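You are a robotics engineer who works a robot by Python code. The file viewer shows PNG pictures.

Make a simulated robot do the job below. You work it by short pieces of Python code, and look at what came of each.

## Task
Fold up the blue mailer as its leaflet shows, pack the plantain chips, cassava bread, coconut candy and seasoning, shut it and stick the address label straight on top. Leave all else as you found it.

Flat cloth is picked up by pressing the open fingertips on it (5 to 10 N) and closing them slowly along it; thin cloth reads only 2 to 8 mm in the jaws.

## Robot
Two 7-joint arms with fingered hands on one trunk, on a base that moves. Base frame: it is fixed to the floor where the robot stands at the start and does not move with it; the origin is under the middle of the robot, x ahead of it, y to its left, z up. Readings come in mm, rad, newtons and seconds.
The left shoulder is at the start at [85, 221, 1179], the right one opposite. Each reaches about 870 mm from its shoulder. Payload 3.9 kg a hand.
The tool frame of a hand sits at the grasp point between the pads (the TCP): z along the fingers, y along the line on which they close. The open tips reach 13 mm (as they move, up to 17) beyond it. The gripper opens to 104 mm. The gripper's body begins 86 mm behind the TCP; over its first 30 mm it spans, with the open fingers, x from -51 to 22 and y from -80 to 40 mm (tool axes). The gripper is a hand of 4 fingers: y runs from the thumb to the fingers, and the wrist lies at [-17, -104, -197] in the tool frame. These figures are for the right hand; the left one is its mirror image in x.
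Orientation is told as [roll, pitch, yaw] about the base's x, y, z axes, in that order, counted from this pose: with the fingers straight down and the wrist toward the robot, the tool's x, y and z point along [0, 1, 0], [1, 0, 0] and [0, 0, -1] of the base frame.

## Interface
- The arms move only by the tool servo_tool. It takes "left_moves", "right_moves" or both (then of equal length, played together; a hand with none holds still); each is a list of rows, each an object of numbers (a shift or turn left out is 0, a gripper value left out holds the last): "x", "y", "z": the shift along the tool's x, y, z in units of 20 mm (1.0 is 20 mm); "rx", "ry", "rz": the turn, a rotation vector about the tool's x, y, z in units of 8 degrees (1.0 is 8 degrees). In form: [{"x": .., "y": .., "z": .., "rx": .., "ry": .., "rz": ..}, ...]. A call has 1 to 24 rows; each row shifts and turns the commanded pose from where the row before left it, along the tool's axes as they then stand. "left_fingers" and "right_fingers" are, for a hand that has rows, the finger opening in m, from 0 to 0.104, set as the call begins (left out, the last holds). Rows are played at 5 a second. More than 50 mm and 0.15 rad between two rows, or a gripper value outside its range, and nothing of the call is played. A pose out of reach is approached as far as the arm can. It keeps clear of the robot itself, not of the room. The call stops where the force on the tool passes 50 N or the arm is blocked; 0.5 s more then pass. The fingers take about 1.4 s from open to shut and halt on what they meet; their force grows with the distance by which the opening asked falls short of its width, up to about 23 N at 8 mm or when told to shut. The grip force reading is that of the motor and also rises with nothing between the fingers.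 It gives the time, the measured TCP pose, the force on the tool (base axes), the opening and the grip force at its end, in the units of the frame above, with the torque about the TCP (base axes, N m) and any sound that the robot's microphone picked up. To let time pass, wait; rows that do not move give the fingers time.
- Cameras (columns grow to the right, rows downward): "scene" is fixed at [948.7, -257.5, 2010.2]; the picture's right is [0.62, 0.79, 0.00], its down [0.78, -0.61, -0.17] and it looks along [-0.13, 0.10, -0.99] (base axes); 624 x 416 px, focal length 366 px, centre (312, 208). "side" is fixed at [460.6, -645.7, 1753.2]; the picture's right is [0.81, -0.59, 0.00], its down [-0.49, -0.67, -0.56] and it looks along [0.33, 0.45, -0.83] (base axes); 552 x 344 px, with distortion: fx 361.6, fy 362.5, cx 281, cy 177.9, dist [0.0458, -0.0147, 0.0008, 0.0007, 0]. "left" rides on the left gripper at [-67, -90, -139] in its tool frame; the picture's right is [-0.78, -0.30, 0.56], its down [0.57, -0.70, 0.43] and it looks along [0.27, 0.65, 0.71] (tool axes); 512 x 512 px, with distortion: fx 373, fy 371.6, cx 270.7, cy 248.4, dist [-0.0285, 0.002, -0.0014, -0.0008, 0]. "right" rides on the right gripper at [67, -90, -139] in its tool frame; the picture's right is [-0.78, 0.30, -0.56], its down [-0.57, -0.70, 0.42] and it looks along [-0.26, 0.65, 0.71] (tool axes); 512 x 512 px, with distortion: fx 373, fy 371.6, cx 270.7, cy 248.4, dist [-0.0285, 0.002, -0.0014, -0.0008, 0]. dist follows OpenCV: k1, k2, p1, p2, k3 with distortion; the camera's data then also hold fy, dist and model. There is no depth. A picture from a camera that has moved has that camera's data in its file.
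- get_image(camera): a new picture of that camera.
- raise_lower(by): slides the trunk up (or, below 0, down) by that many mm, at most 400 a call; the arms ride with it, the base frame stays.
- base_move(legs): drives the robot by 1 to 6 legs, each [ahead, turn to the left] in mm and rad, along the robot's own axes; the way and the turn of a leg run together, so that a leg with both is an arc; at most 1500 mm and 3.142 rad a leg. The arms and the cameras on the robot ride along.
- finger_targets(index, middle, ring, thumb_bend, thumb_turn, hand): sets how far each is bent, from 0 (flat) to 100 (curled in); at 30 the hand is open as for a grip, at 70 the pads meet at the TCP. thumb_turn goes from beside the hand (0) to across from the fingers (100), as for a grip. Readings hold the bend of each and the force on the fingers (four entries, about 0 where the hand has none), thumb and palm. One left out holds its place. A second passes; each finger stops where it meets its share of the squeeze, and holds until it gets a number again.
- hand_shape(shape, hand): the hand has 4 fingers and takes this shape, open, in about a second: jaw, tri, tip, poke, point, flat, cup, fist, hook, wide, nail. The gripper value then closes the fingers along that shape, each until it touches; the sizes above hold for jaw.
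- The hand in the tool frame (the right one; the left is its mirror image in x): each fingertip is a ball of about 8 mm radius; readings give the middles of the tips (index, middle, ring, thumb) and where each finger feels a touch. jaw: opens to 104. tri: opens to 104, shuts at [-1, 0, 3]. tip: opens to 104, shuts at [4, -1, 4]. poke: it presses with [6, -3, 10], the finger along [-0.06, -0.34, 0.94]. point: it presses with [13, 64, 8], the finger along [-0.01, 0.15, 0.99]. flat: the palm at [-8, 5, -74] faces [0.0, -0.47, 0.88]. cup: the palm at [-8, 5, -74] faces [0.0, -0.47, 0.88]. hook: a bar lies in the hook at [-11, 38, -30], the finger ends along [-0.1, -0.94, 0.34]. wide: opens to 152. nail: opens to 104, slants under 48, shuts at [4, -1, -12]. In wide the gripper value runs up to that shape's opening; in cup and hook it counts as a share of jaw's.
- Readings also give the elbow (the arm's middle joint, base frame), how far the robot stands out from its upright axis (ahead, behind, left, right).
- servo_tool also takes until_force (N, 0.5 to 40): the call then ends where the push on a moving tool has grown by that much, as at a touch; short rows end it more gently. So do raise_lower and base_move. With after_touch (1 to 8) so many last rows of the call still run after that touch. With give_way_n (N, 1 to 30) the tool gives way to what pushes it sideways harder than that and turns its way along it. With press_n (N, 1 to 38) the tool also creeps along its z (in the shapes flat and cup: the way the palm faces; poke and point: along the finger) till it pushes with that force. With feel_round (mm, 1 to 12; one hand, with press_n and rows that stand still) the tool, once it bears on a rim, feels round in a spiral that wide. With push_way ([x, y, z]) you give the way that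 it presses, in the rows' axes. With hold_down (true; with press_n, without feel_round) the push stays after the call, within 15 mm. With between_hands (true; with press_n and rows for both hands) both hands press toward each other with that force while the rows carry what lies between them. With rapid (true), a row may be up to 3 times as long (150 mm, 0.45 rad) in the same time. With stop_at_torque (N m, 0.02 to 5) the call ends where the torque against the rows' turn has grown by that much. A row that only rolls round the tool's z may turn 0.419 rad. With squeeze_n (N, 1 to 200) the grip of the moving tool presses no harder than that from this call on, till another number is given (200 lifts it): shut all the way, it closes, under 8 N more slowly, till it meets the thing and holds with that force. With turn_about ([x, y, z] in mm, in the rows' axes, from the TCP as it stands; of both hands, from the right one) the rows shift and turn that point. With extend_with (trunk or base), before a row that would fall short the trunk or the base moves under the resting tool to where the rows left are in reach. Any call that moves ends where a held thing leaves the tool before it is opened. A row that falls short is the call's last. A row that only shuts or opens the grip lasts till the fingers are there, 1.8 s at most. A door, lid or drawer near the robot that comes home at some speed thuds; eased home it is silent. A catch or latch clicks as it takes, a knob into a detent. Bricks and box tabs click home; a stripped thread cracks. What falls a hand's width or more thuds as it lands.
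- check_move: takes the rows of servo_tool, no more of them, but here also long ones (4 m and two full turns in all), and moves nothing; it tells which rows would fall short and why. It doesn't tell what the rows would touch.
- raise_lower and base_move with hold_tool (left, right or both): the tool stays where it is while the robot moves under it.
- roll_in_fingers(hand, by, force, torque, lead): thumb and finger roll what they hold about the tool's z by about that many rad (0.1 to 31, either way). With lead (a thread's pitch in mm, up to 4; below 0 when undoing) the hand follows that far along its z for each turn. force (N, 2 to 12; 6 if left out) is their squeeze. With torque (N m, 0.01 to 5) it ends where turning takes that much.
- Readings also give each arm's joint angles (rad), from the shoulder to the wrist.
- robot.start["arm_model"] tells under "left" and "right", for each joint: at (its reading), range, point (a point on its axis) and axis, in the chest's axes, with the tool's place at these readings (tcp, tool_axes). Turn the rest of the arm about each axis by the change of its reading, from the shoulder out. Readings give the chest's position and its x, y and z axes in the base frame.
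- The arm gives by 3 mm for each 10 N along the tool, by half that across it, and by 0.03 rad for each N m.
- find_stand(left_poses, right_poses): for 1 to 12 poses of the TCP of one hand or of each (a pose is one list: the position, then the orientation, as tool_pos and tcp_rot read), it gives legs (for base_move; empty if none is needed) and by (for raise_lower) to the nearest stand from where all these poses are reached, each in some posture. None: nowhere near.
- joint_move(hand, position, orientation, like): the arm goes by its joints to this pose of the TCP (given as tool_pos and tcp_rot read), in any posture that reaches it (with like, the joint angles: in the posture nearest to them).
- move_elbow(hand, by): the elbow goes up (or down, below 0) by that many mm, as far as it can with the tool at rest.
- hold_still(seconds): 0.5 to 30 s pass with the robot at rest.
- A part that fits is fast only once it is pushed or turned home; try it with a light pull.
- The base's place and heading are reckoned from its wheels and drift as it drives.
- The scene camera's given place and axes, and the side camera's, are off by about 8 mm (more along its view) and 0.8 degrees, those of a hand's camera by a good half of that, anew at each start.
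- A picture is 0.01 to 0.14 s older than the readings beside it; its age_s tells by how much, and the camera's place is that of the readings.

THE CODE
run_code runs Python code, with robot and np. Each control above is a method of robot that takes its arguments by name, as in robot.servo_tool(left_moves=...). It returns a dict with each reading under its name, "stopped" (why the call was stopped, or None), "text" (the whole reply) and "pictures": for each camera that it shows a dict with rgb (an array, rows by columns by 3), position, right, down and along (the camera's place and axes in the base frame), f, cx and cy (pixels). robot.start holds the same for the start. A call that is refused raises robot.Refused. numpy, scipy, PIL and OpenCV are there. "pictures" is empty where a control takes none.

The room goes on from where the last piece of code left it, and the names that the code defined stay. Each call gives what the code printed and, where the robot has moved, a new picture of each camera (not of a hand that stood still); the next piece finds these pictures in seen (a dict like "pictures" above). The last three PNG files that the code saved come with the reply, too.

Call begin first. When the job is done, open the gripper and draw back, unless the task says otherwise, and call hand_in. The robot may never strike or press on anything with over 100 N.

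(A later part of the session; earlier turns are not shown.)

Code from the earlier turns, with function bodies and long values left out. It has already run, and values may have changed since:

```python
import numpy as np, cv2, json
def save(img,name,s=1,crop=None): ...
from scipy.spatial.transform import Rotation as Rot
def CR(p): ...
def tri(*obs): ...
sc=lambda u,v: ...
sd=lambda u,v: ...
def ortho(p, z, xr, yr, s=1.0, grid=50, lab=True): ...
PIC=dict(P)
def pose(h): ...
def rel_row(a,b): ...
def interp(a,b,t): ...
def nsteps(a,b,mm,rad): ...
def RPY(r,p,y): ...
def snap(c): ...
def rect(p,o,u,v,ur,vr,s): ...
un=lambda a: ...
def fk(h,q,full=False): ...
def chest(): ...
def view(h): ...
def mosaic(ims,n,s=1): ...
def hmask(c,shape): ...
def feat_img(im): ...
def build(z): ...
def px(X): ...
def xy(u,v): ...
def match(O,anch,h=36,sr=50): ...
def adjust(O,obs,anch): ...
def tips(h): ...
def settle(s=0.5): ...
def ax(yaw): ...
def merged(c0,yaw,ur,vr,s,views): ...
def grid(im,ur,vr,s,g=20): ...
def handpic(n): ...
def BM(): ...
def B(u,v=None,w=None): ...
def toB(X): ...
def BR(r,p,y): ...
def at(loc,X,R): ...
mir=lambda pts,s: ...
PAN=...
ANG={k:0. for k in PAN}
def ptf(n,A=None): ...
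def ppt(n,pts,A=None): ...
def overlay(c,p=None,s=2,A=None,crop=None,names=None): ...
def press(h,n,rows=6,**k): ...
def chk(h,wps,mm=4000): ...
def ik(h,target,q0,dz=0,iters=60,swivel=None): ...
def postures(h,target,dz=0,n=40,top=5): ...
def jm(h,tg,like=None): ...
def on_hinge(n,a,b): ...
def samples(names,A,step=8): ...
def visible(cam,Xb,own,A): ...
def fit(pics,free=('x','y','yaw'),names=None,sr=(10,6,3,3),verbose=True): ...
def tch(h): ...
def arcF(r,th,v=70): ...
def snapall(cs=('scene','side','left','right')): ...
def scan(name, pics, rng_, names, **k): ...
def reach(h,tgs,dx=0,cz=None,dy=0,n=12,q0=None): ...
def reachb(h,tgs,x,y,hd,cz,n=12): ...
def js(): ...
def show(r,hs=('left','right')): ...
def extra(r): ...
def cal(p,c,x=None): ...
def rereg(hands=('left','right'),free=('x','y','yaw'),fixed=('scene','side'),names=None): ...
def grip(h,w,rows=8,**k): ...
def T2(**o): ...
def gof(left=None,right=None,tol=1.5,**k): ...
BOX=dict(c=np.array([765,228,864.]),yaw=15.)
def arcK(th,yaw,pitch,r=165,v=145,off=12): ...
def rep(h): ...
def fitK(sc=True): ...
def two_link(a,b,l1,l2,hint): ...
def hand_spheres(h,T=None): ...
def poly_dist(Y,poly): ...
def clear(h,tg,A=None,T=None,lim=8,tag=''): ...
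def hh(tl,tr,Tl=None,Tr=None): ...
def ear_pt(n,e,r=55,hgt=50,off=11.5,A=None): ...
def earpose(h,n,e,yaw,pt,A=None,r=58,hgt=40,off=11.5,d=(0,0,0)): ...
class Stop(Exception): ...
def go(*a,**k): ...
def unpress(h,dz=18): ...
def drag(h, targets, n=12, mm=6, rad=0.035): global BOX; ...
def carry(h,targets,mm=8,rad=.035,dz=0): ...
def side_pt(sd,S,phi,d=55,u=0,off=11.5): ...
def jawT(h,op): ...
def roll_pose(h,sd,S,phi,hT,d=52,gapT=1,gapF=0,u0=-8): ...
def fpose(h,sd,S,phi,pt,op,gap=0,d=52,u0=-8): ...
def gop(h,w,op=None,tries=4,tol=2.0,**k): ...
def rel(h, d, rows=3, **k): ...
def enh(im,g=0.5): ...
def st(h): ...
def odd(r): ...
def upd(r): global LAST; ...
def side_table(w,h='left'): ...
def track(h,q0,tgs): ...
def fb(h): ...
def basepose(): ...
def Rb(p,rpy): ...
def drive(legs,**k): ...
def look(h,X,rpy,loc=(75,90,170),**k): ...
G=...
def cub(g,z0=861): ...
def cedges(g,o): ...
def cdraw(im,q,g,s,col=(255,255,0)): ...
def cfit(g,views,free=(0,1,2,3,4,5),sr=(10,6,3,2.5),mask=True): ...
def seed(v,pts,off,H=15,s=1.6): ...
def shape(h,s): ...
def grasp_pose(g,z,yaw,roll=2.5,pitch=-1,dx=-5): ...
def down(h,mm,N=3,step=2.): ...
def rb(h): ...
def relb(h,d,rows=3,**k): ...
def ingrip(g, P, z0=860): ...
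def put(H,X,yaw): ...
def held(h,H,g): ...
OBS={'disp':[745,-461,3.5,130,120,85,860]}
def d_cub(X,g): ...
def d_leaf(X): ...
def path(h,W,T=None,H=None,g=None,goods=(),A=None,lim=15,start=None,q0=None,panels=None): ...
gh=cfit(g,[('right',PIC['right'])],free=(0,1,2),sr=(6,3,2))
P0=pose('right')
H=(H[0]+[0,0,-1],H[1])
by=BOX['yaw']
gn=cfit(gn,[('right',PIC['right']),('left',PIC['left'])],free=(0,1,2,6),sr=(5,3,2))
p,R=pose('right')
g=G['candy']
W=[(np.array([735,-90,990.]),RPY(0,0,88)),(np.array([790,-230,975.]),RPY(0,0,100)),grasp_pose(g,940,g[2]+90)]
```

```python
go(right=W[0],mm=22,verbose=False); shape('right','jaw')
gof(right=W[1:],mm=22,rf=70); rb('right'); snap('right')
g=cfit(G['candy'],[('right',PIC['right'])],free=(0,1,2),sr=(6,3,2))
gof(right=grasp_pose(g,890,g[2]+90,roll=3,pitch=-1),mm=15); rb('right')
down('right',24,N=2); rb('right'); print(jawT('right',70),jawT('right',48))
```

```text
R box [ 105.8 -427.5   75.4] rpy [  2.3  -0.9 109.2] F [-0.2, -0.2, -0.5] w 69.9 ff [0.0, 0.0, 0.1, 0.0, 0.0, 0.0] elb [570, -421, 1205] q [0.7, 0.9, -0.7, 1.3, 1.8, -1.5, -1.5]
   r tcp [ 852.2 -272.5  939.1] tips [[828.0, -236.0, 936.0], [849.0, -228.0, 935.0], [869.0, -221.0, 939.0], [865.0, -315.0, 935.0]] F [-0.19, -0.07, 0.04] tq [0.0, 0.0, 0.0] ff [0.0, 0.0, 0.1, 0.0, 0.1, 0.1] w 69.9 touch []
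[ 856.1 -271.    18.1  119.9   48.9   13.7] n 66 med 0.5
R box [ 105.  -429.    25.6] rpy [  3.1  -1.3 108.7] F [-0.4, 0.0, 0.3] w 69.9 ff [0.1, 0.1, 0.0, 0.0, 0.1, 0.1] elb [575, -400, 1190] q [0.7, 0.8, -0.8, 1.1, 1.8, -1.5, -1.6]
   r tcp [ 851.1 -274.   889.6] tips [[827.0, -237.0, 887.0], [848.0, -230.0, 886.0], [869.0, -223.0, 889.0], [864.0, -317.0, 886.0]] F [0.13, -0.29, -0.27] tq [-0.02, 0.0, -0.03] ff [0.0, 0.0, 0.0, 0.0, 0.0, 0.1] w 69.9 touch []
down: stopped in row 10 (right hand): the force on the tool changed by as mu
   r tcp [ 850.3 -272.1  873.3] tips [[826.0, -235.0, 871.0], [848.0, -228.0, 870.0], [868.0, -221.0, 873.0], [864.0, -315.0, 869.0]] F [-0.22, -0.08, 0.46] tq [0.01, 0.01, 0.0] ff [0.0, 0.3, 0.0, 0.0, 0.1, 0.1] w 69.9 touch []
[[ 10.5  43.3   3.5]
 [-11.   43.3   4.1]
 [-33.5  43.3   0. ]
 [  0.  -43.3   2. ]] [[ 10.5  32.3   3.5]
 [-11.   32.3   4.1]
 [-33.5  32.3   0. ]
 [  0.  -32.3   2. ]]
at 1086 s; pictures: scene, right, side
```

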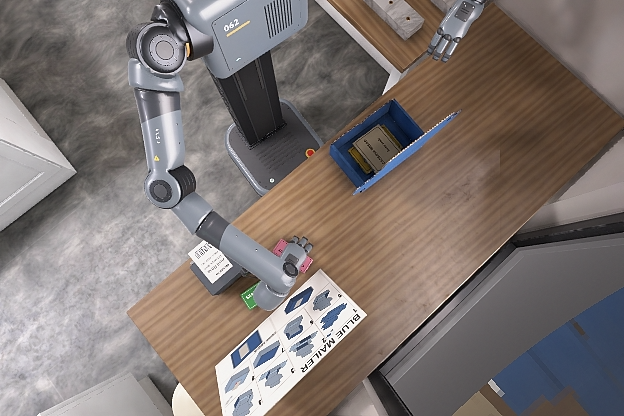

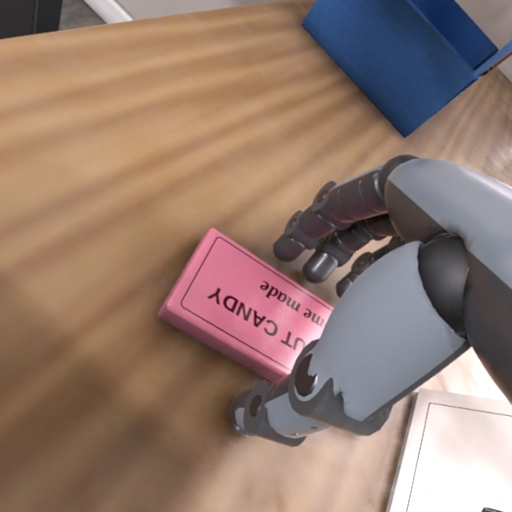

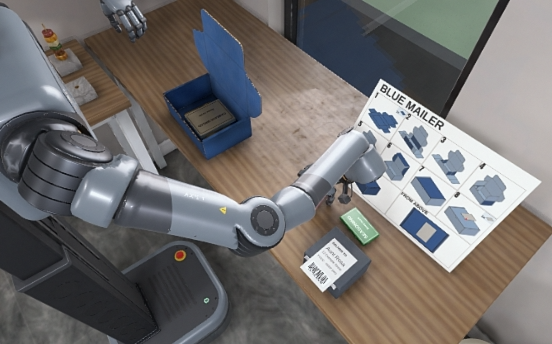

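```python
relb('right',(0,0,1)); grip('right',20,squeeze_n=9,rows=12); rb('right')
snap('right'); gh=cfit(g,[('right',PIC['right'])],free=(0,1,2),sr=(6,3,2)); P0=pose('right')
relb('right',(0,0,28),rows=8); rb('right'); snapall(('right',))
H=ingrip(gh,P0); print(H[0])
by=BOX['yaw']
W=[put(H,(800,-220,935),8),put(H,(745,-90,975),0),put(H,B(-6,30,108),by),put(H,B(2,38,90),by),put(H,B(3,38,41),by)]
path('right',W,H=H,g=gh,goods=['season'],lim=25)
```

```text
R box [ 103.7 -427.4    8.3] rpy [  3.2  -1.3 108.6] F [0.1, -0.1, 0.8] w 44.6 ff [4.9, 2.8, 1.3, 0.1, 8.9, 0.0] elb [579, -392, 1186] q [0.7, 0.7, -0.8, 1.1, 1.7, -1.5, -1.7]
   r tcp [ 849.8 -272.6  872.3] tips [[831.0, -248.0, 870.0], [851.0, -241.0, 869.0], [871.0, -235.0, 870.0], [860.0, -304.0, 868.0]] F [-0.44, -0.25, 0.14] tq [-0.01, 0.01, 0.0] ff [5.0, 2.7, 1.3, 0.0, 9.0, 0.0] w 44.6 touch [[833.0, -253.0, 870.0], [853.0, -247.0, 868.0], [873.0, -242.0, 871.0], [857.0, -298.0, 869.0]]
[ 857.9 -270.6   17.6  119.9   48.9   13.7] n 35 med 0.35
   r tcp [ 850.7 -273.3  901.5] tips [[832.0, -249.0, 899.0], [852.0, -242.0, 898.0], [872.0, -235.0, 900.0], [862.0, -304.0, 898.0]] F [-0.02, -0.23, -0.92] tq [0.0, 0.01, -0.02] ff [5.0, 3.0, 1.0, 0.1, 9.2, 0.0] w 44.2 touch [[834.0, -254.0, 898.0], [854.0, -247.0, 897.0], [874.0, -241.0, 900.0], [860.0, -299.0, 897.0]]
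[-9.  -0.9 11.8]
  -> [ 792. -221.  947.] m0.53 elb [ 515. -458. 1202.] 
  -> [737. -89. 987.] m0.39 elb [ 517. -448. 1189.] 
  -> [736. 186. 984.] m0.39 elb [ 617. -242. 1154.] Pr:thT=23
  -> [744. 194. 966.] m0.59 elb [ 616. -230. 1153.] T:arm=16 L:pkt=20 K:pkt=21
  -> [745. 194. 917.] m0.56 elb [ 606. -223. 1141.] T:arm=13 L:arm=13 Il:mid1=18 K:pkt=19 Pl:mid1=19 F:pkt=24
at 1093 s; pictures: scene, right, side
```

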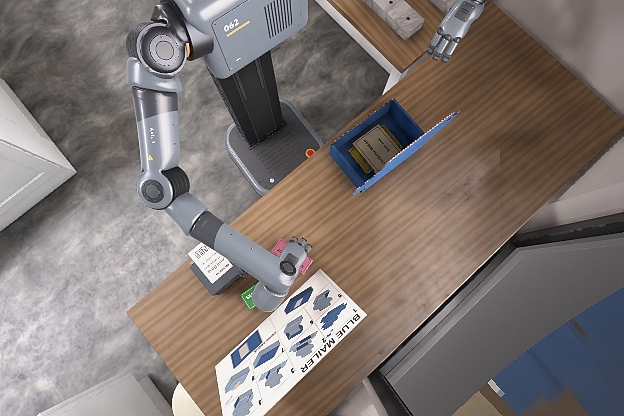

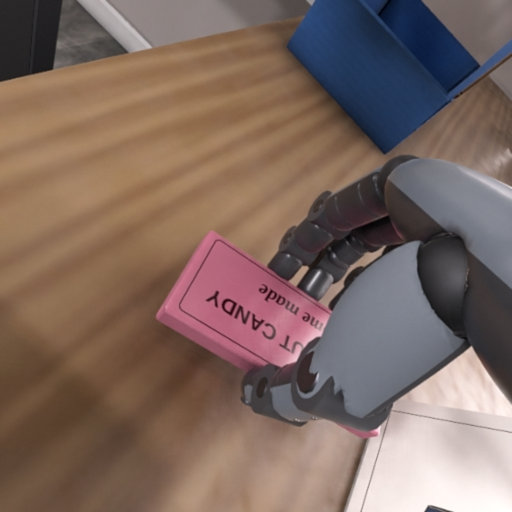

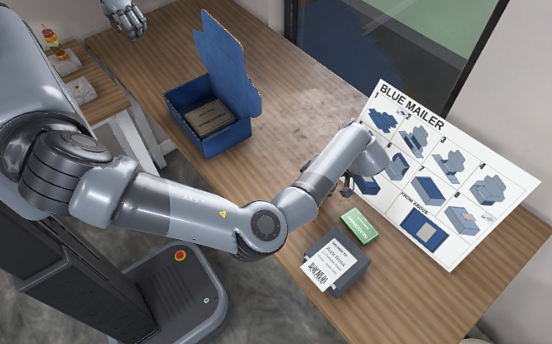

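```python
W[-2:]=[put(H,B(1,36,90),by),put(H,B(3,36,39),by)]
gof(right=W[:4],mm=18); gof(right=W[4],mm=12); rb('right')
down('right',20,N=2.5); rb('right')
grip('right',62); rb('right')
p,R=pose('right'); gof(right=(p+[-4,0,90],R),mm=12); snapall()
G['candy_in']=cfit(np.r_[B(3,36,0)[:2],0,120,49,13.5,891],[('right',PIC['right'])],free=(0,1,2),sr=(6,3,2)); print(toB(G['candy_in'][[0,1,6]]))
g=G['season']
W=[(np.array([735,-90,995.]),RPY(0,0,80)),(np.array([830,-270,1000.]),RPY(0,0,35)),grasp_pose(g,985,g[2]-90)]
path('right',W+[grasp_pose(g,874,g[2]-90,roll=3)],T=jawT('right',72),goods=['season'],lim=40)
path('right',[grasp_pose(g,874,g[2]-90,roll=3,pitch=6)],T=jawT('right',72),goods=['season'],lim=40,start=grasp_pose(g,985,g[2]-90,pitch=6))
```

```text
R box [ -9.1  36.3 102.1] rpy [ 3.1 -1.1 90.6] F [0.5, 0.1, -0.8] w 44.1 ff [4.7, 3.2, 1.2, 0.0, 9.0, 0.1] elb [615, -233, 1153] q [0.9, 0.2, -1.1, 1.6, 1.1, -1.1, -0.2]
R box [-5.3 37.  49.3] rpy [ 3.6 -1.4 90.6] F [-0.6, -0.3, -0.7] w 43.4 ff [4.7, 2.4, 1.1, 0.1, 8.4, 0.0] elb [603, -223, 1136] q [0.8, 0.2, -1.2, 1.5, 1.1, -1.0, -0.3]
   r tcp [744.8 192.8 913.4] tips [[735.0, 222.0, 911.0], [755.0, 222.0, 910.0], [777.0, 223.0, 912.0], [744.0, 160.0, 909.0]] F [-0.08, 0.13, -1.08] tq [-0.02, 0.04, 0.02] ff [4.9, 3.0, 0.8, 0.0, 8.7, 0.0] w 43.3 touch [[734.0, 217.0, 911.0], [756.0, 216.0, 909.0], [776.0, 216.0, 912.0], [745.0, 166.0, 910.0]]
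down: stopped in row 7 (right hand): the force on the tool changed by as muc
   r tcp [744.6 191.2 904.2] tips [[735.0, 220.0, 902.0], [755.0, 221.0, 901.0], [777.0, 221.0, 903.0], [744.0, 158.0, 900.0]] F [-0.52, -0.32, 0.24] tq [-0.03, -0.02, 0.02] ff [4.9, 3.0, 0.7, 0.1, 8.5, 0.1] w 43.6 touch [[735.0, 215.0, 901.0], [756.0, 215.0, 900.0], [777.0, 214.0, 902.0], [745.0, 164.0, 900.0]]
R box [-6.  35.  40.1] rpy [ 3.6 -1.4 90.6] F [-0.3, -0.4, -1.6] w 63.0 ff [0.0, 0.1, 0.1, 0.1, 0.1, 0.0] elb [600, -222, 1134] q [0.8, 0.1, -1.2, 1.4, 1.1, -0.9, -0.4]
   r tcp [744.2 190.8 904.1] tips [[734.0, 229.0, 901.0], [755.0, 230.0, 900.0], [777.0, 230.0, 903.0], [745.0, 151.0, 899.0]] F [-0.11, -0.18, -0.23] tq [0.0, 0.01, -0.03] ff [0.0, 0.1, 0.0, 0.0, 0.0, 0.1] w 63.0 touch []
R box [ -9.3  36.  131.4] rpy [ 3.6 -1.4 90.6] F [0.8, 0.0, 0.1] w 63.0 ff [0.0, 0.1, 0.1, 0.0, 0.1, 0.0] elb [621, -236, 1155] q [0.9, 0.2, -1.1, 1.6, 1.1, -1.1, -0.2]
[751.9 190.9  -0.9 120.   49.   13.5 891. ] n 74 med 0.74
[ 1.8 35.2 27. ]
  -> [735. -90. 995.] m0.27 elb [ 497. -457. 1186.] T:arm=21 Pr:midT=32 Ir:midT=33 Sr:midT=34
  -> [ 830. -270. 1000.] m0.27 elb [ 437. -495. 1218.] 
  -> [ 883. -414.  985.] m0.43 elb [ 427. -489. 1199.] disp:thT=37
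  -> [ 883. -414.  874.] m0.71 elb [ 434. -458. 1153.] season:thT=8 disp:th1=10 leaf:idxT=24
  -> [ 883. -414.  874.] m0.77 elb [ 460. -464. 1172.] season:midT=7 disp:th1=17 leaf:idx2=23
at 1115 s; pictures: scene, right, side
```

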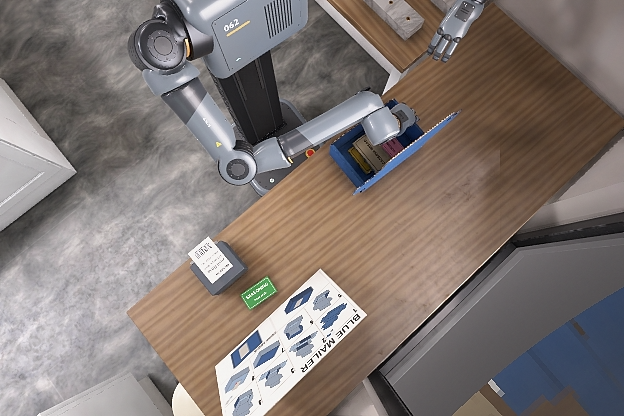

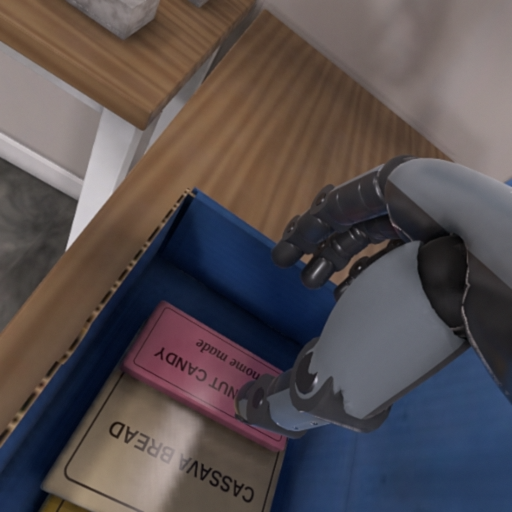

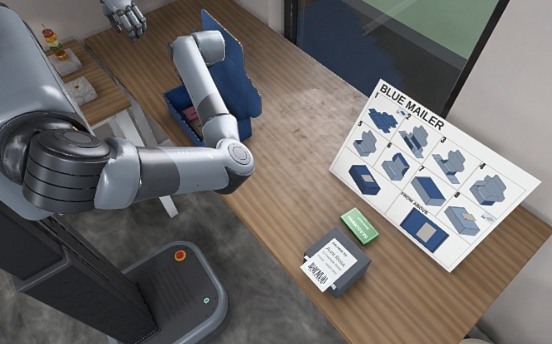

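```python
W=[(B(-20,0,140),BR(0,0,85)),(np.array([735,-90,995.]),RPY(0,0,80)),(np.array([830,-270,1000.]),RPY(0,0,35)),grasp_pose(g,985,g[2]-90,roll=3,pitch=2)]
gof(right=W,mm=22,rf=70); rb('right'); snapall(); a=PIC['right']
gof(right=grasp_pose(g,935,g[2]-90,roll=3,pitch=2),mm=10,until_force=3); snap('right')
g=cfit(G['season'],[('right',PIC['right']),('right',a)],free=(0,1,2),sr=(6,3,2))
im=cv2.resize(a['rgb'],None,fx=1.3,fy=1.3); cdraw(im,cal(a,'right'),g,1.3,(255,0,0)); cdraw(im,cal(a,'right'),OBS['disp'],1.3,(255,0,0)); save(im,'a.png')
path('right',[grasp_pose(g,874,g[2]-90,roll=3,pitch=2)],goods=['season'],lim=40)
```

```text
R box [ 137.7 -568.9  120.9] rpy [ 3.   2.3 -2.9] F [0.0, 0.9, 0.8] w 71.3 ff [0.0, 0.0, 0.0, 0.0, 0.0, 0.0] elb [440, -490, 1210] q [0.2, 1.2, -0.4, 1.8, 0.9, -0.9, 0.6]
   r tcp [ 882.5 -414.3  984.9] tips [[925.0, -406.0, 980.0], [925.0, -428.0, 979.0], [922.0, -449.0, 981.0], [838.0, -412.0, 984.0]] F [-0.3, -0.28, -0.09] tq [0.01, 0.0, -0.01] ff [0.1, 0.1, 0.0, 0.0, 0.0, 0.1] w 71.3 touch []
R box [ 138.8 -568.9   70.8] rpy [ 2.8  1.8 -2.9] F [-0.6, -0.4, 0.5] w 71.3 ff [0.0, 0.0, 0.1, 0.1, 0.0, 0.0] elb [439, -481, 1186] q [0.2, 1.1, -0.5, 1.7, 0.8, -0.8, 0.6]
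[ 883.4 -419.4   86.6   99.4   53.9   13.5] n 121 med 0.9
  -> [ 884. -414.  874.] m0.83 elb [ 446. -461. 1161.] season:ringT=6 disp:th1=15 leaf:idxT=25
at 1128 s; pictures: scene, right, side, a.png
```

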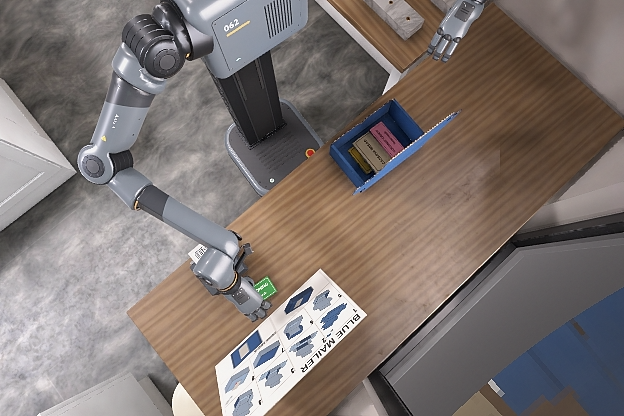

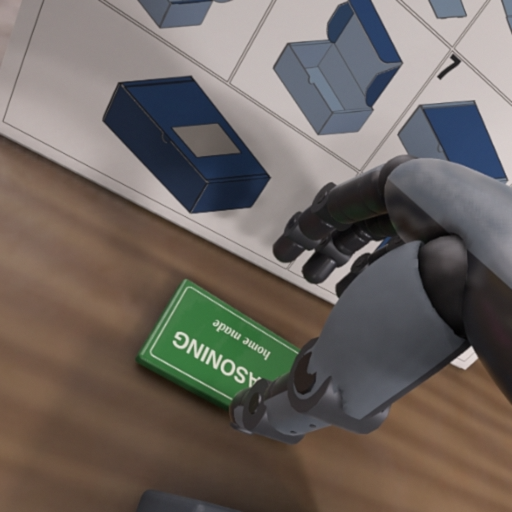

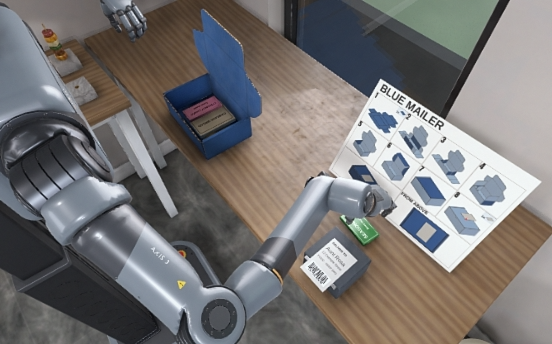

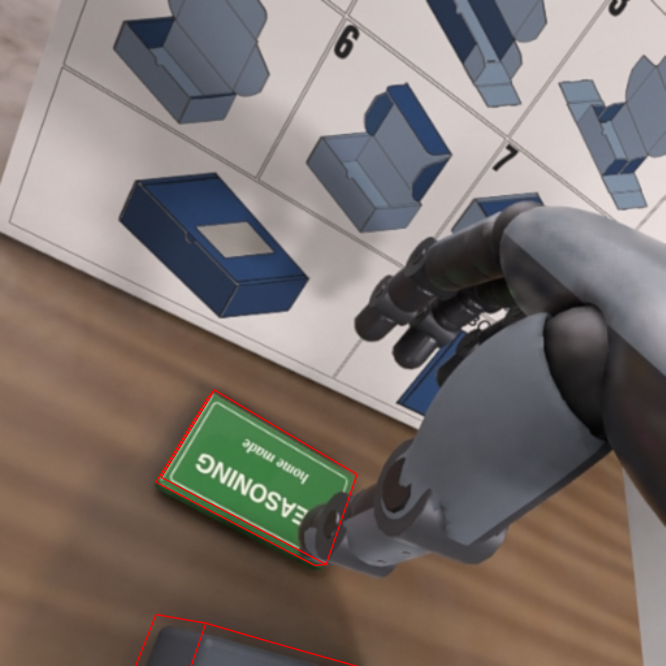

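```python
gof(right=grasp_pose(g,888,g[2]-90,roll=3,pitch=1),mm=10,until_force=3); rb('right')
down('right',22,N=2); rb('right')
relb('right',(0,0,.7)); grip('right',20,squeeze_n=9,rows=12); rb('right')
snap('right'); gh=cfit(g,[('right',PIC['right'])],free=(0,1,2),sr=(6,3,2)); P0=pose('right')
relb('right',(0,0,28),rows=8); rb('right'); snapall(('right',))
H=ingrip(gh,P0); print(H[0])
by=BOX['yaw']
W=[put(H,(880,-415,965),87),put(H,(830,-270,975),125),put(H,(745,-90,980),172),put(H,B(-6,-38,110),180+by),put(H,B(2,-40,90),180+by),put(H,B(4,-42,39),180+by)]
path('right',W,H=H,g=gh,goods=['candy_in'],lim=25)
```

```text
R box [ 138.4 -569.2   24.7] rpy [ 3.3  0.8 -2.8] F [0.6, 0.8, 0.5] w 71.3 ff [0.0, 0.0, 0.0, 0.1, 0.0, 0.0] elb [442, -468, 1168] q [0.2, 1.0, -0.5, 1.6, 0.7, -0.7, 0.6]
   r tcp [ 883.1 -414.8  888.6] tips [[926.0, -406.0, 885.0], [926.0, -428.0, 883.0], [923.0, -450.0, 886.0], [839.0, -412.0, 886.0]] F [0.19, 0.07, -0.2] tq [-0.03, 0.01, -0.01] ff [0.1, 0.1, 0.1, 0.0, 0.0, 0.0] w 71.3 touch []
down: stopped in row 10 (right hand): the force on the tool changed by as mu
   r tcp [ 882.2 -413.8  874.2] tips [[925.0, -405.0, 870.0], [924.0, -427.0, 869.0], [922.0, -449.0, 872.0], [838.0, -411.0, 872.0]] F [0.01, 0.37, 0.31] tq [-0.05, -0.02, 0.0] ff [0.1, 0.5, 0.0, 0.1, 0.0, 0.0] w 71.7 touch [None, [923.0, -431.0, 860.0], None, None]
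R box [ 137.5 -568.5    9.9] rpy [ 3.3  0.8 -2.9] F [0.1, 0.4, 0.1] w 49.9 ff [4.9, 3.0, 1.4, 0.0, 9.1, 0.1] elb [442, -466, 1162] q [0.2, 1.0, -0.5, 1.6, 0.7, -0.7, 0.6]
   r tcp [ 882.3 -413.9  873.9] tips [[915.0, -406.0, 871.0], [914.0, -427.0, 869.0], [912.0, -447.0, 872.0], [846.0, -412.0, 871.0]] F [0.44, 0.38, 0.07] tq [-0.01, -0.01, -0.01] ff [4.9, 3.0, 1.4, 0.1, 9.1, 0.0] w 49.9 touch [[908.0, -405.0, 870.0], [908.0, -426.0, 867.0], [905.0, -447.0, 871.0], [853.0, -412.0, 871.0]]
[ 883.9 -422.2   85.9   99.4   53.9   13.5] n 32 med 0.16
   r tcp [ 885.7 -414.6  903.1] tips [[919.0, -406.0, 900.0], [917.0, -428.0, 898.0], [915.0, -448.0, 901.0], [850.0, -412.0, 900.0]] F [0.46, 0.06, -0.79] tq [-0.01, -0.03, -0.02] ff [4.8, 2.8, 1.5, 0.0, 9.1, 0.0] w 49.9 touch [[912.0, -406.0, 899.0], [910.0, -427.0, 898.0], [908.0, -448.0, 901.0], [856.0, -413.0, 901.0]]
[-9.   2.3 13.4]
  -> [ 878. -407.  979.] m0.69 elb [ 431. -493. 1209.] disp:th2=22
  -> [ 823. -265.  989.] m0.44 elb [ 441. -497. 1223.] 
  -> [737. -91. 994.] m0.32 elb [ 511. -454. 1191.] 
  -> [735. 116. 988.] m0.33 elb [ 607. -300. 1155.] 
  -> [743. 114. 968.] m0.70 elb [ 604. -298. 1151.] T:arm=23
  -> [745. 112. 917.] m0.74 elb [ 594. -292. 1137.] candy_in:midT=14 Wr:arm=14 Ir:th2=17 L:arm=18 Pr:th2=19 T:arm=20
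at 1142 s; pictures: scene, right, side
```

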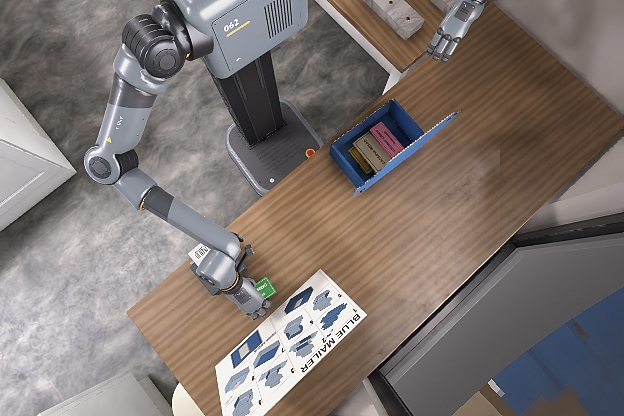

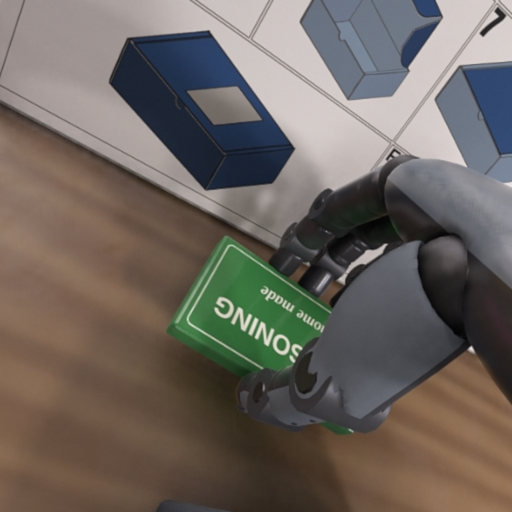

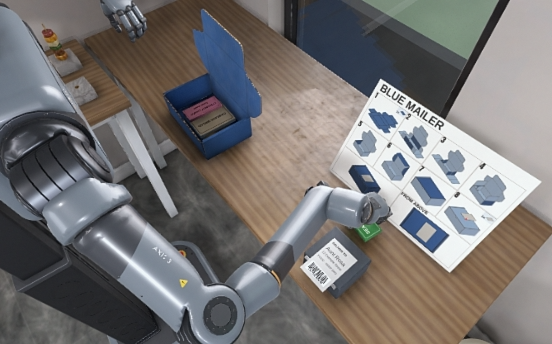

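```python
W[0]=put(H,(884,-412,970),87)
W[-2:]=[put(H,B(1,-37,90),180+by),put(H,B(4,-37,38),180+by)]
gof(right=W[:5],mm=18); gof(right=W[5],mm=12,until_force=3); rb('right')
down('right',20,N=2.5); rb('right')
grip('right',63); rb('right')
p,R=pose('right'); gof(right=(p+[-4,0,90],R),mm=12); go(right=(B(-50,-90,170),BR(0,0,75)),mm=20,verbose=False); snapall()
G['season_in']=cfit(np.r_[B(4,-37,0)[:2],0,100,54,13.5,891],[('right',PIC['right'])],free=(0,1,2),sr=(6,3,2)); print(toB(G['season_in'][[0,1,6]]))
fit(['left','right','side','scene'],free=('x','y','yaw','L','T','Wl','Wr'))
save(mosaic([PIC['left']['rgb'],PIC['right']['rgb']],2),'a.png',1.3)
```

```text
R box [ -5.9 -39.1 103.2] rpy [ 3.7  1.  91.2] F [0.3, 0.7, -0.2] w 49.9 ff [3.5, 2.9, 2.2, 0.0, 8.6, 0.0] elb [606, -295, 1152] q [0.8, 0.4, -1.1, 1.8, 1.1, -1.1, -0.3]
R box [ -3.7 -36.8  50.1] rpy [ 3.3  0.7 90.5] F [0.2, 0.2, -0.4] w 49.9 ff [4.4, 2.9, 1.5, 0.0, 8.7, 0.1] elb [592, -288, 1132] q [0.8, 0.4, -1.1, 1.7, 1.1, -1.0, -0.4]
   r tcp [745.7 118.9 914.2] tips [[736.0, 151.0, 911.0], [757.0, 151.0, 909.0], [777.0, 150.0, 913.0], [746.0, 83.0, 911.0]] F [0.07, 0.09, -0.3] tq [0.01, -0.02, 0.02] ff [4.1, 2.9, 1.5, 0.1, 8.4, 0.0] w 49.3 touch [[735.0, 145.0, 910.0], [756.0, 145.0, 909.0], [778.0, 144.0, 912.0], [746.0, 89.0, 912.0]]
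down: stopped in row 7 (right hand): the force on the tool changed by as muc
   r tcp [745.4 119.  905.6] tips [[735.0, 151.0, 902.0], [757.0, 151.0, 901.0], [777.0, 151.0, 904.0], [746.0, 83.0, 903.0]] F [0.02, -0.51, 0.71] tq [0.02, -0.04, 0.01] ff [3.9, 4.1, 1.5, 0.1, 8.5, 0.0] w 50.0 touch [[735.0, 145.0, 901.0], [756.0, 145.0, 901.0], [777.0, 144.0, 904.0], [745.0, 89.0, 903.0]]
R box [ -3.9 -36.9  41.6] rpy [ 3.3  0.7 91.1] F [-0.7, -0.7, -0.5] w 64.1 ff [0.1, 0.1, 0.0, 0.0, 0.0, 0.0] elb [592, -283, 1134] q [0.8, 0.3, -1.1, 1.6, 1.1, -1.0, -0.4]
   r tcp [745.6 118.9 905.5] tips [[735.0, 158.0, 902.0], [756.0, 158.0, 900.0], [778.0, 158.0, 903.0], [745.0, 79.0, 903.0]] F [-0.25, -0.21, -0.07] tq [0.02, -0.03, -0.02] ff [0.0, 0.0, 0.0, 0.1, 0.1, 0.0] w 64.1 touch []
R box [ -9.5 -38.  130.8] rpy [ 3.3  0.7 91.1] F [-1.0, -0.5, -0.3] w 64.1 ff [0.1, 0.0, 0.0, 0.0, 0.0, 0.0] elb [610, -296, 1155] q [0.8, 0.4, -1.0, 1.8, 1.1, -1.2, -0.2]
[755.  115.9  -2.  100.   54.   13.5 891. ] n 46 med 0.47
[  5.5 -39.9  27. ]
fit {'x': 749.4, 'y': 153.2, 'yaw': 0.1, 'L': -2.5, 'T': 1.0, 'Wl': -0.6, 'Wr': -0.7} n [('left', 282), ('right', 240), ('side', 154), ('scene', 284)] med 0.52
at 1169 s; pictures: scene, right, side, a.png
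```

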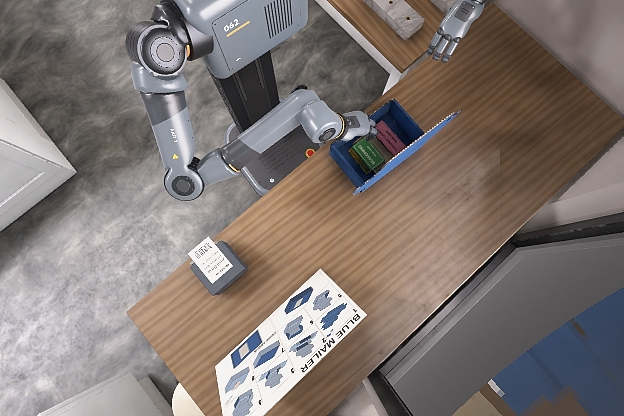

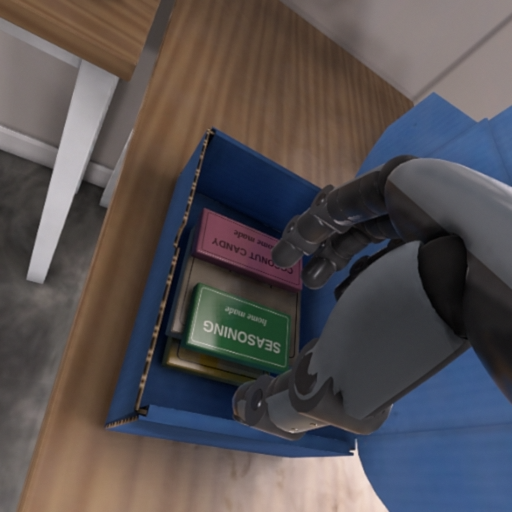

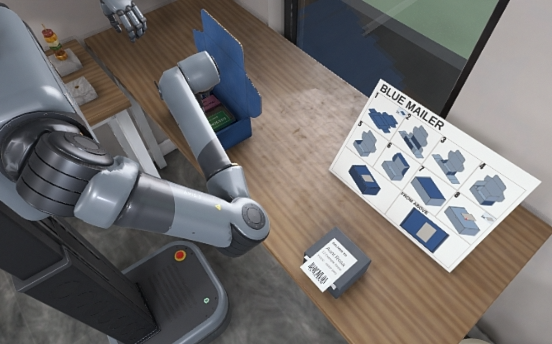

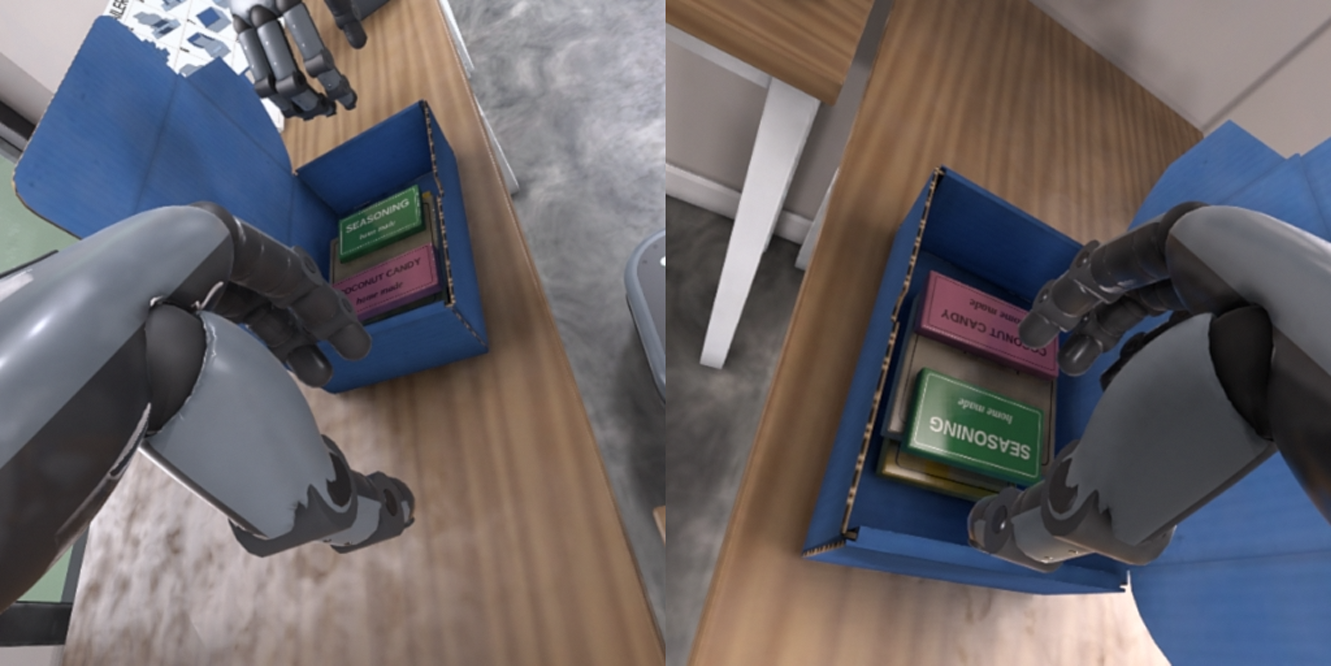

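```python
for n in ('K','L','T','Wr','Wl','Sr','Pr','Ir','F'): print(n,PAN[n][:3],np.round(PAN[n][3],1).tolist())
def wing_pose(h,W,L=None,s=138,d=48,lead=0,tilt=0):
    # reversed pinch from above on the wing's top edge: thumb outside, fingers inside
    sg=-1 if h=='right' else 1; n='W'+h[0]; A={**ANG,n:W}
    if L is not None: A['L']=L
    X=ppt(n,[[165+s,sg*(115+d)]],A)[0]
    Lr=Rot.from_euler('y',-(A['L']),degrees=True).as_matrix()
    R=BM()@Lr@RPY(tilt*sg,0,-sg*(180-W-lead))
    return B(X),R
for bx,by_,cz in [(300,153,1330),(300,153,1430),(360,153,1430),(240,153,1430),(300,105,1430)]:
    print(bx,by_,cz); reachb('right',[wing_pose('right',W) for W in (0,30,60,95)],bx,by_,0,cz)
```

```text
K ('floor', (82.5, 0), (0, -1)) [[82.5, -123.0], [82.5, 123.0], [165.0, 123.0], [165.0, -123.0]]
L ('K', (165, 0), (0, -1)) [[165, -115], [165, 115], [324, 115], [324, -115]]
T ('L', (324, 0), (0, -1)) [[324.0, -109.5], [324.0, 109.5], [382.0, 109.5], [395.0, 104.0], [400.5, 91.0], [400.5, -91.0], [395.0, -104.0], [382.0, -109.5]]
Wr ('L', (0, -115), (-1, 0)) [[167.0, -115.0], [168.0, -123.0], [176.0, -142.0], [200.0, -166.0], [234.0, -188.5], [291.0, -188.5], [316.0, -115.0]]
Wl ('L', (0, 115), (1, 0)) [[167.0, 115.0], [168.0, 123.0], [176.0, 142.0], [200.0, 166.0], [234.0, 188.5], [291.0, 188.5], [316.0, 115.0]]
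Sr ('floor', (0, -126.3), (-1, 0)) [[-83.5, -126.3], [83.5, -126.3], [83.5, -209.0], [-83.5, -209.0]]
Pr ('Sr', (0, -209), (-1, 0)) [[-79.0, -209.0], [79.0, -209.0], [79.0, -215.5], [-79.0, -215.5]]
Ir ('Pr', (0, -215.5), (-1, 0)) [[-79.0, -215.5], [79.0, -215.5], [76.5, -296.0], [-76.5, -296.0]]
F ('floor', (-82.5, 0), (0, 1)) [[-82.5, -123.0], [-82.5, 123.0], [-165.0, 123.0], [-165.0, -123.0]]
300 153 1330
   r [ 838.3   -9.6 1084.4] ('m0.26', [1.8, 0.7, -2.3, 1.0, -0.5, 1.7, 0.3], [666.0, -127.0, 1416.0])
   r [ 814.3   -3.2 1085.4] ('m0.33', [1.3, 1.0, -1.3, 1.5, 2.2, -1.7, -1.8], [631.0, -227.0, 1344.0])
   r [ 796.7   14.3 1086.2] ('m0.68', [1.3, 1.1, -1.5, 1.5, -0.8, 1.3, 1.4], [599.0, -267.0, 1342.0])
   r [ 790.4   42.5 1086.5] ('m0.63', [1.6, 1.3, -1.9, 1.8, -0.6, 0.7, 1.9], [574.0, -280.0, 1414.0])
300 153 1430
   r [ 838.3   -9.6 1084.4] ('m0.30', [1.5, 0.6, -2.0, 0.8, -0.8, 1.7, 0.3], [672.0, -131.0, 1421.0])
   r [ 814.3   -3.2 1085.4] ('m0.49', [1.4, 0.8, -1.7, 1.3, 2.4, -1.4, -2.0], [653.0, -190.0, 1447.0])
   r [ 796.7   14.3 1086.2] ('m0.73', [1.0, 1.0, -1.2, 1.7, 2.0, -1.3, -1.4], [595.0, -261.0, 1379.0])
   r [ 790.4   42.5 1086.5] ('m0.69', [1.4, 1.2, -1.9, 1.7, -0.7, 0.6, 1.8], [594.0, -272.0, 1454.0])
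360 153 1430
   r [ 838.3   -9.6 1084.4] ('m0.40', [1.4, 0.8, -1.6, 1.5, 2.1, -1.6, -2.3], [711.0, -193.0, 1437.0])
   r [ 814.3   -3.2 1085.4] ('m0.67', [1.4, 1.0, -1.9, 1.4, -0.7, 1.3, 0.9], [689.0, -230.0, 1445.0])
   r [ 796.7   14.3 1086.2] ('m0.81', [1.3, 1.2, -1.8, 1.6, -0.8, 1.0, 1.3], [650.0, -277.0, 1438.0])
   r [ 790.4   42.5 1086.5] ('m0.67', [1.0, 1.3, -1.4, 1.8, -1.1, 0.7, 2.1], [606.0, -309.0, 1411.0])
240 153 1430
   r [ 838.3   -9.6 1084.4] none
   r [ 814.3   -3.2 1085.4] ('m0.27', [1.2, 0.6, -1.2, 0.9, 2.0, -1.7, -2.1], [600.0, -146.0, 1376.0])
   r [ 796.7   14.3 1086.2] ('m0.69', [1.2, 0.8, -1.6, 1.0, -0.7, 1.3, 1.2], [579.0, -206.0, 1395.0])
   r [ 790.4   42.5 1086.5] ('m1.08', [1.1, 1.0, -1.5, 1.4, -0.9, 0.9, 1.8], [545.0, -255.0, 1394.0])
300 105 1430
code20:13: RuntimeWarning: divide by zero encountered in scalar divide
  q=np.clip(q+dq*min(1,.4/np.abs(dq).max()),lo,hi)
   r [ 838.3   -9.6 1084.4] ('m0.33', [1.5, 0.5, -2.1, 0.8, -0.6, 1.7, 0.3], [678.0, -142.0, 1424.0])
   r [ 814.3   -3.2 1085.4] ('m0.53', [1.4, 0.7, -1.6, 1.3, 2.3, -1.4, -1.9], [661.0, -218.0, 1433.0])
   r [ 796.7   14.3 1086.2] ('m0.56', [0.8, 0.8, -0.9, 1.7, 1.8, -1.4, -1.2], [590.0, -277.0, 1308.0])
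   r [ 790.4   42.5 1086.5] ('m0.58', [0.5, 0.8, -0.7, 1.9, 1.3, -1.2, -0.6], [538.0, -291.0, 1261.0])
at 1169 s; pictures: none, as the robot has not moved
```

```python
W=[(B(-14,-122,130),BR(0,0,90)),(B(-12,-122,58),BR(0,0,90))]
path('right',W,T=jawT('right',44),goods=['season_in','cassava_in'],lim=25)
gof(right=W[0],mm=15,rf=44); gof(right=W[1],mm=10,until_force=3); grip('right',0,squeeze_n=18); st('right')
r=carry('right',[(762,-8,-1.4)],mm=6); st('right')
snapall(); fit(['right','side','scene'],free=('x','y','yaw'),sr=(16,10,6,3))
save(mosaic([overlay('left',s=1.3),overlay('right',s=1.3)],2),'a.png')
```

```text
-> [736.  31. 994.] m0.29 elb [ 573. -375. 1161.] 
  -> [738.  31. 922.] m0.46 elb [ 559. -366. 1140.] Sr:thT=13 Pr:thT=15 Ir:midT=16 Efr:thT=17 season_in:midT=21 Ekr:ringT=22
R box [ -14.9 -120.2  129.2] rpy [ 0.1  0.3 90. ] F [-0.5, -0.3, -0.1] w 43.8 ff [0.0, 0.1, 0.0, 0.1, 0.1, 0.1] elb [573, -373, 1162] q [0.7, 0.7, -1.0, 2.1, 1.2, -1.1, -0.3]
R box [ -10.9 -122.1   57.7] rpy [ 0.1 -0.2 90.1] F [-0.2, -0.1, -0.5] w 43.8 ff [0.0, 0.1, 0.0, 0.0, 0.0, 0.1] elb [556, -367, 1140] q [0.6, 0.6, -1.1, 1.9, 1.1, -1.0, -0.4]
R box [ -11.1 -121.6   57.8] rpy [ 0.  -0.3 90.1] F [0.3, 0.4, 0.1] w 2.5 ff [8.4, 5.6, 3.9, 0.0, 17.1, 0.0] elb [556, -367, 1140] q [0.6, 0.6, -1.1, 1.9, 1.1, -1.0, -0.4]
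   r tips [[-18.0, -114.0, 53.0], [0.0, -115.0, 54.0], [-12.0, -136.0, 55.0]] F [-0.65, 1.22, -0.05] ff [8.5, 5.6, 3.8, 0.0, 16.9, 0.0] touch [[-18.0, -119.0, 54.0], [-1.0, -119.0, 54.0], [19.0, -120.0, 57.0], [-11.0, -129.0, 55.0]] elb [556.0, -367.0, 1140.0]
    w 2.5 tcp [ -11.1 -121.6   57.9] tq [-0.01, -0.09, 0.13] pitch [ 0.  -0.3 90.2]
every row is in reach
right fingertips at the last pose, as now bent (base frame): [[739.0, -123.0, 917.0], [757.0, -124.0, 917.0], [776.0, -124.0, 920.0], [745.0, -144.0, 918.0]]
R box [  -6.6 -284.7   57.4] rpy [ 0.1 -0.6 88.9] F [-0.6, 1.6, 1.5] w 1.9 ff [10.2, 5.1, 3.0, 0.0, 16.6, 0.0] elb [496, -458, 1188] q [0.5, 1.0, -0.9, 2.0, 1.4, -1.0, -0.8]
  off right [-4.6 -2.2 -0.5] 0.3
   r tips [[-23.0, -116.0, 53.0], [-4.0, -117.0, 53.0], [-17.0, -137.0, 55.0]] F [-0.4, 1.8, 0.33] ff [10.1, 4.9, 2.9, 0.0, 16.6, 0.0] touch [[-23.0, -121.0, 53.0], [-4.0, -122.0, 53.0], [13.0, -124.0, 57.0], [-15.0, -130.0, 54.0]] elb [493.0, -460.0, 1190.0]
    w 1.9 tcp [ -15.7 -123.9   57.4] tq [0.03, 0.01, 0.06] pitch [ 0.1 -0.5 89. ]
fit {'x': 769.4, 'y': -12.9, 'yaw': -6.3} n [('right', 183), ('side', 250), ('scene', 269)] med 0.47
at 1187 s; pictures: scene, right, side, a.png
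```

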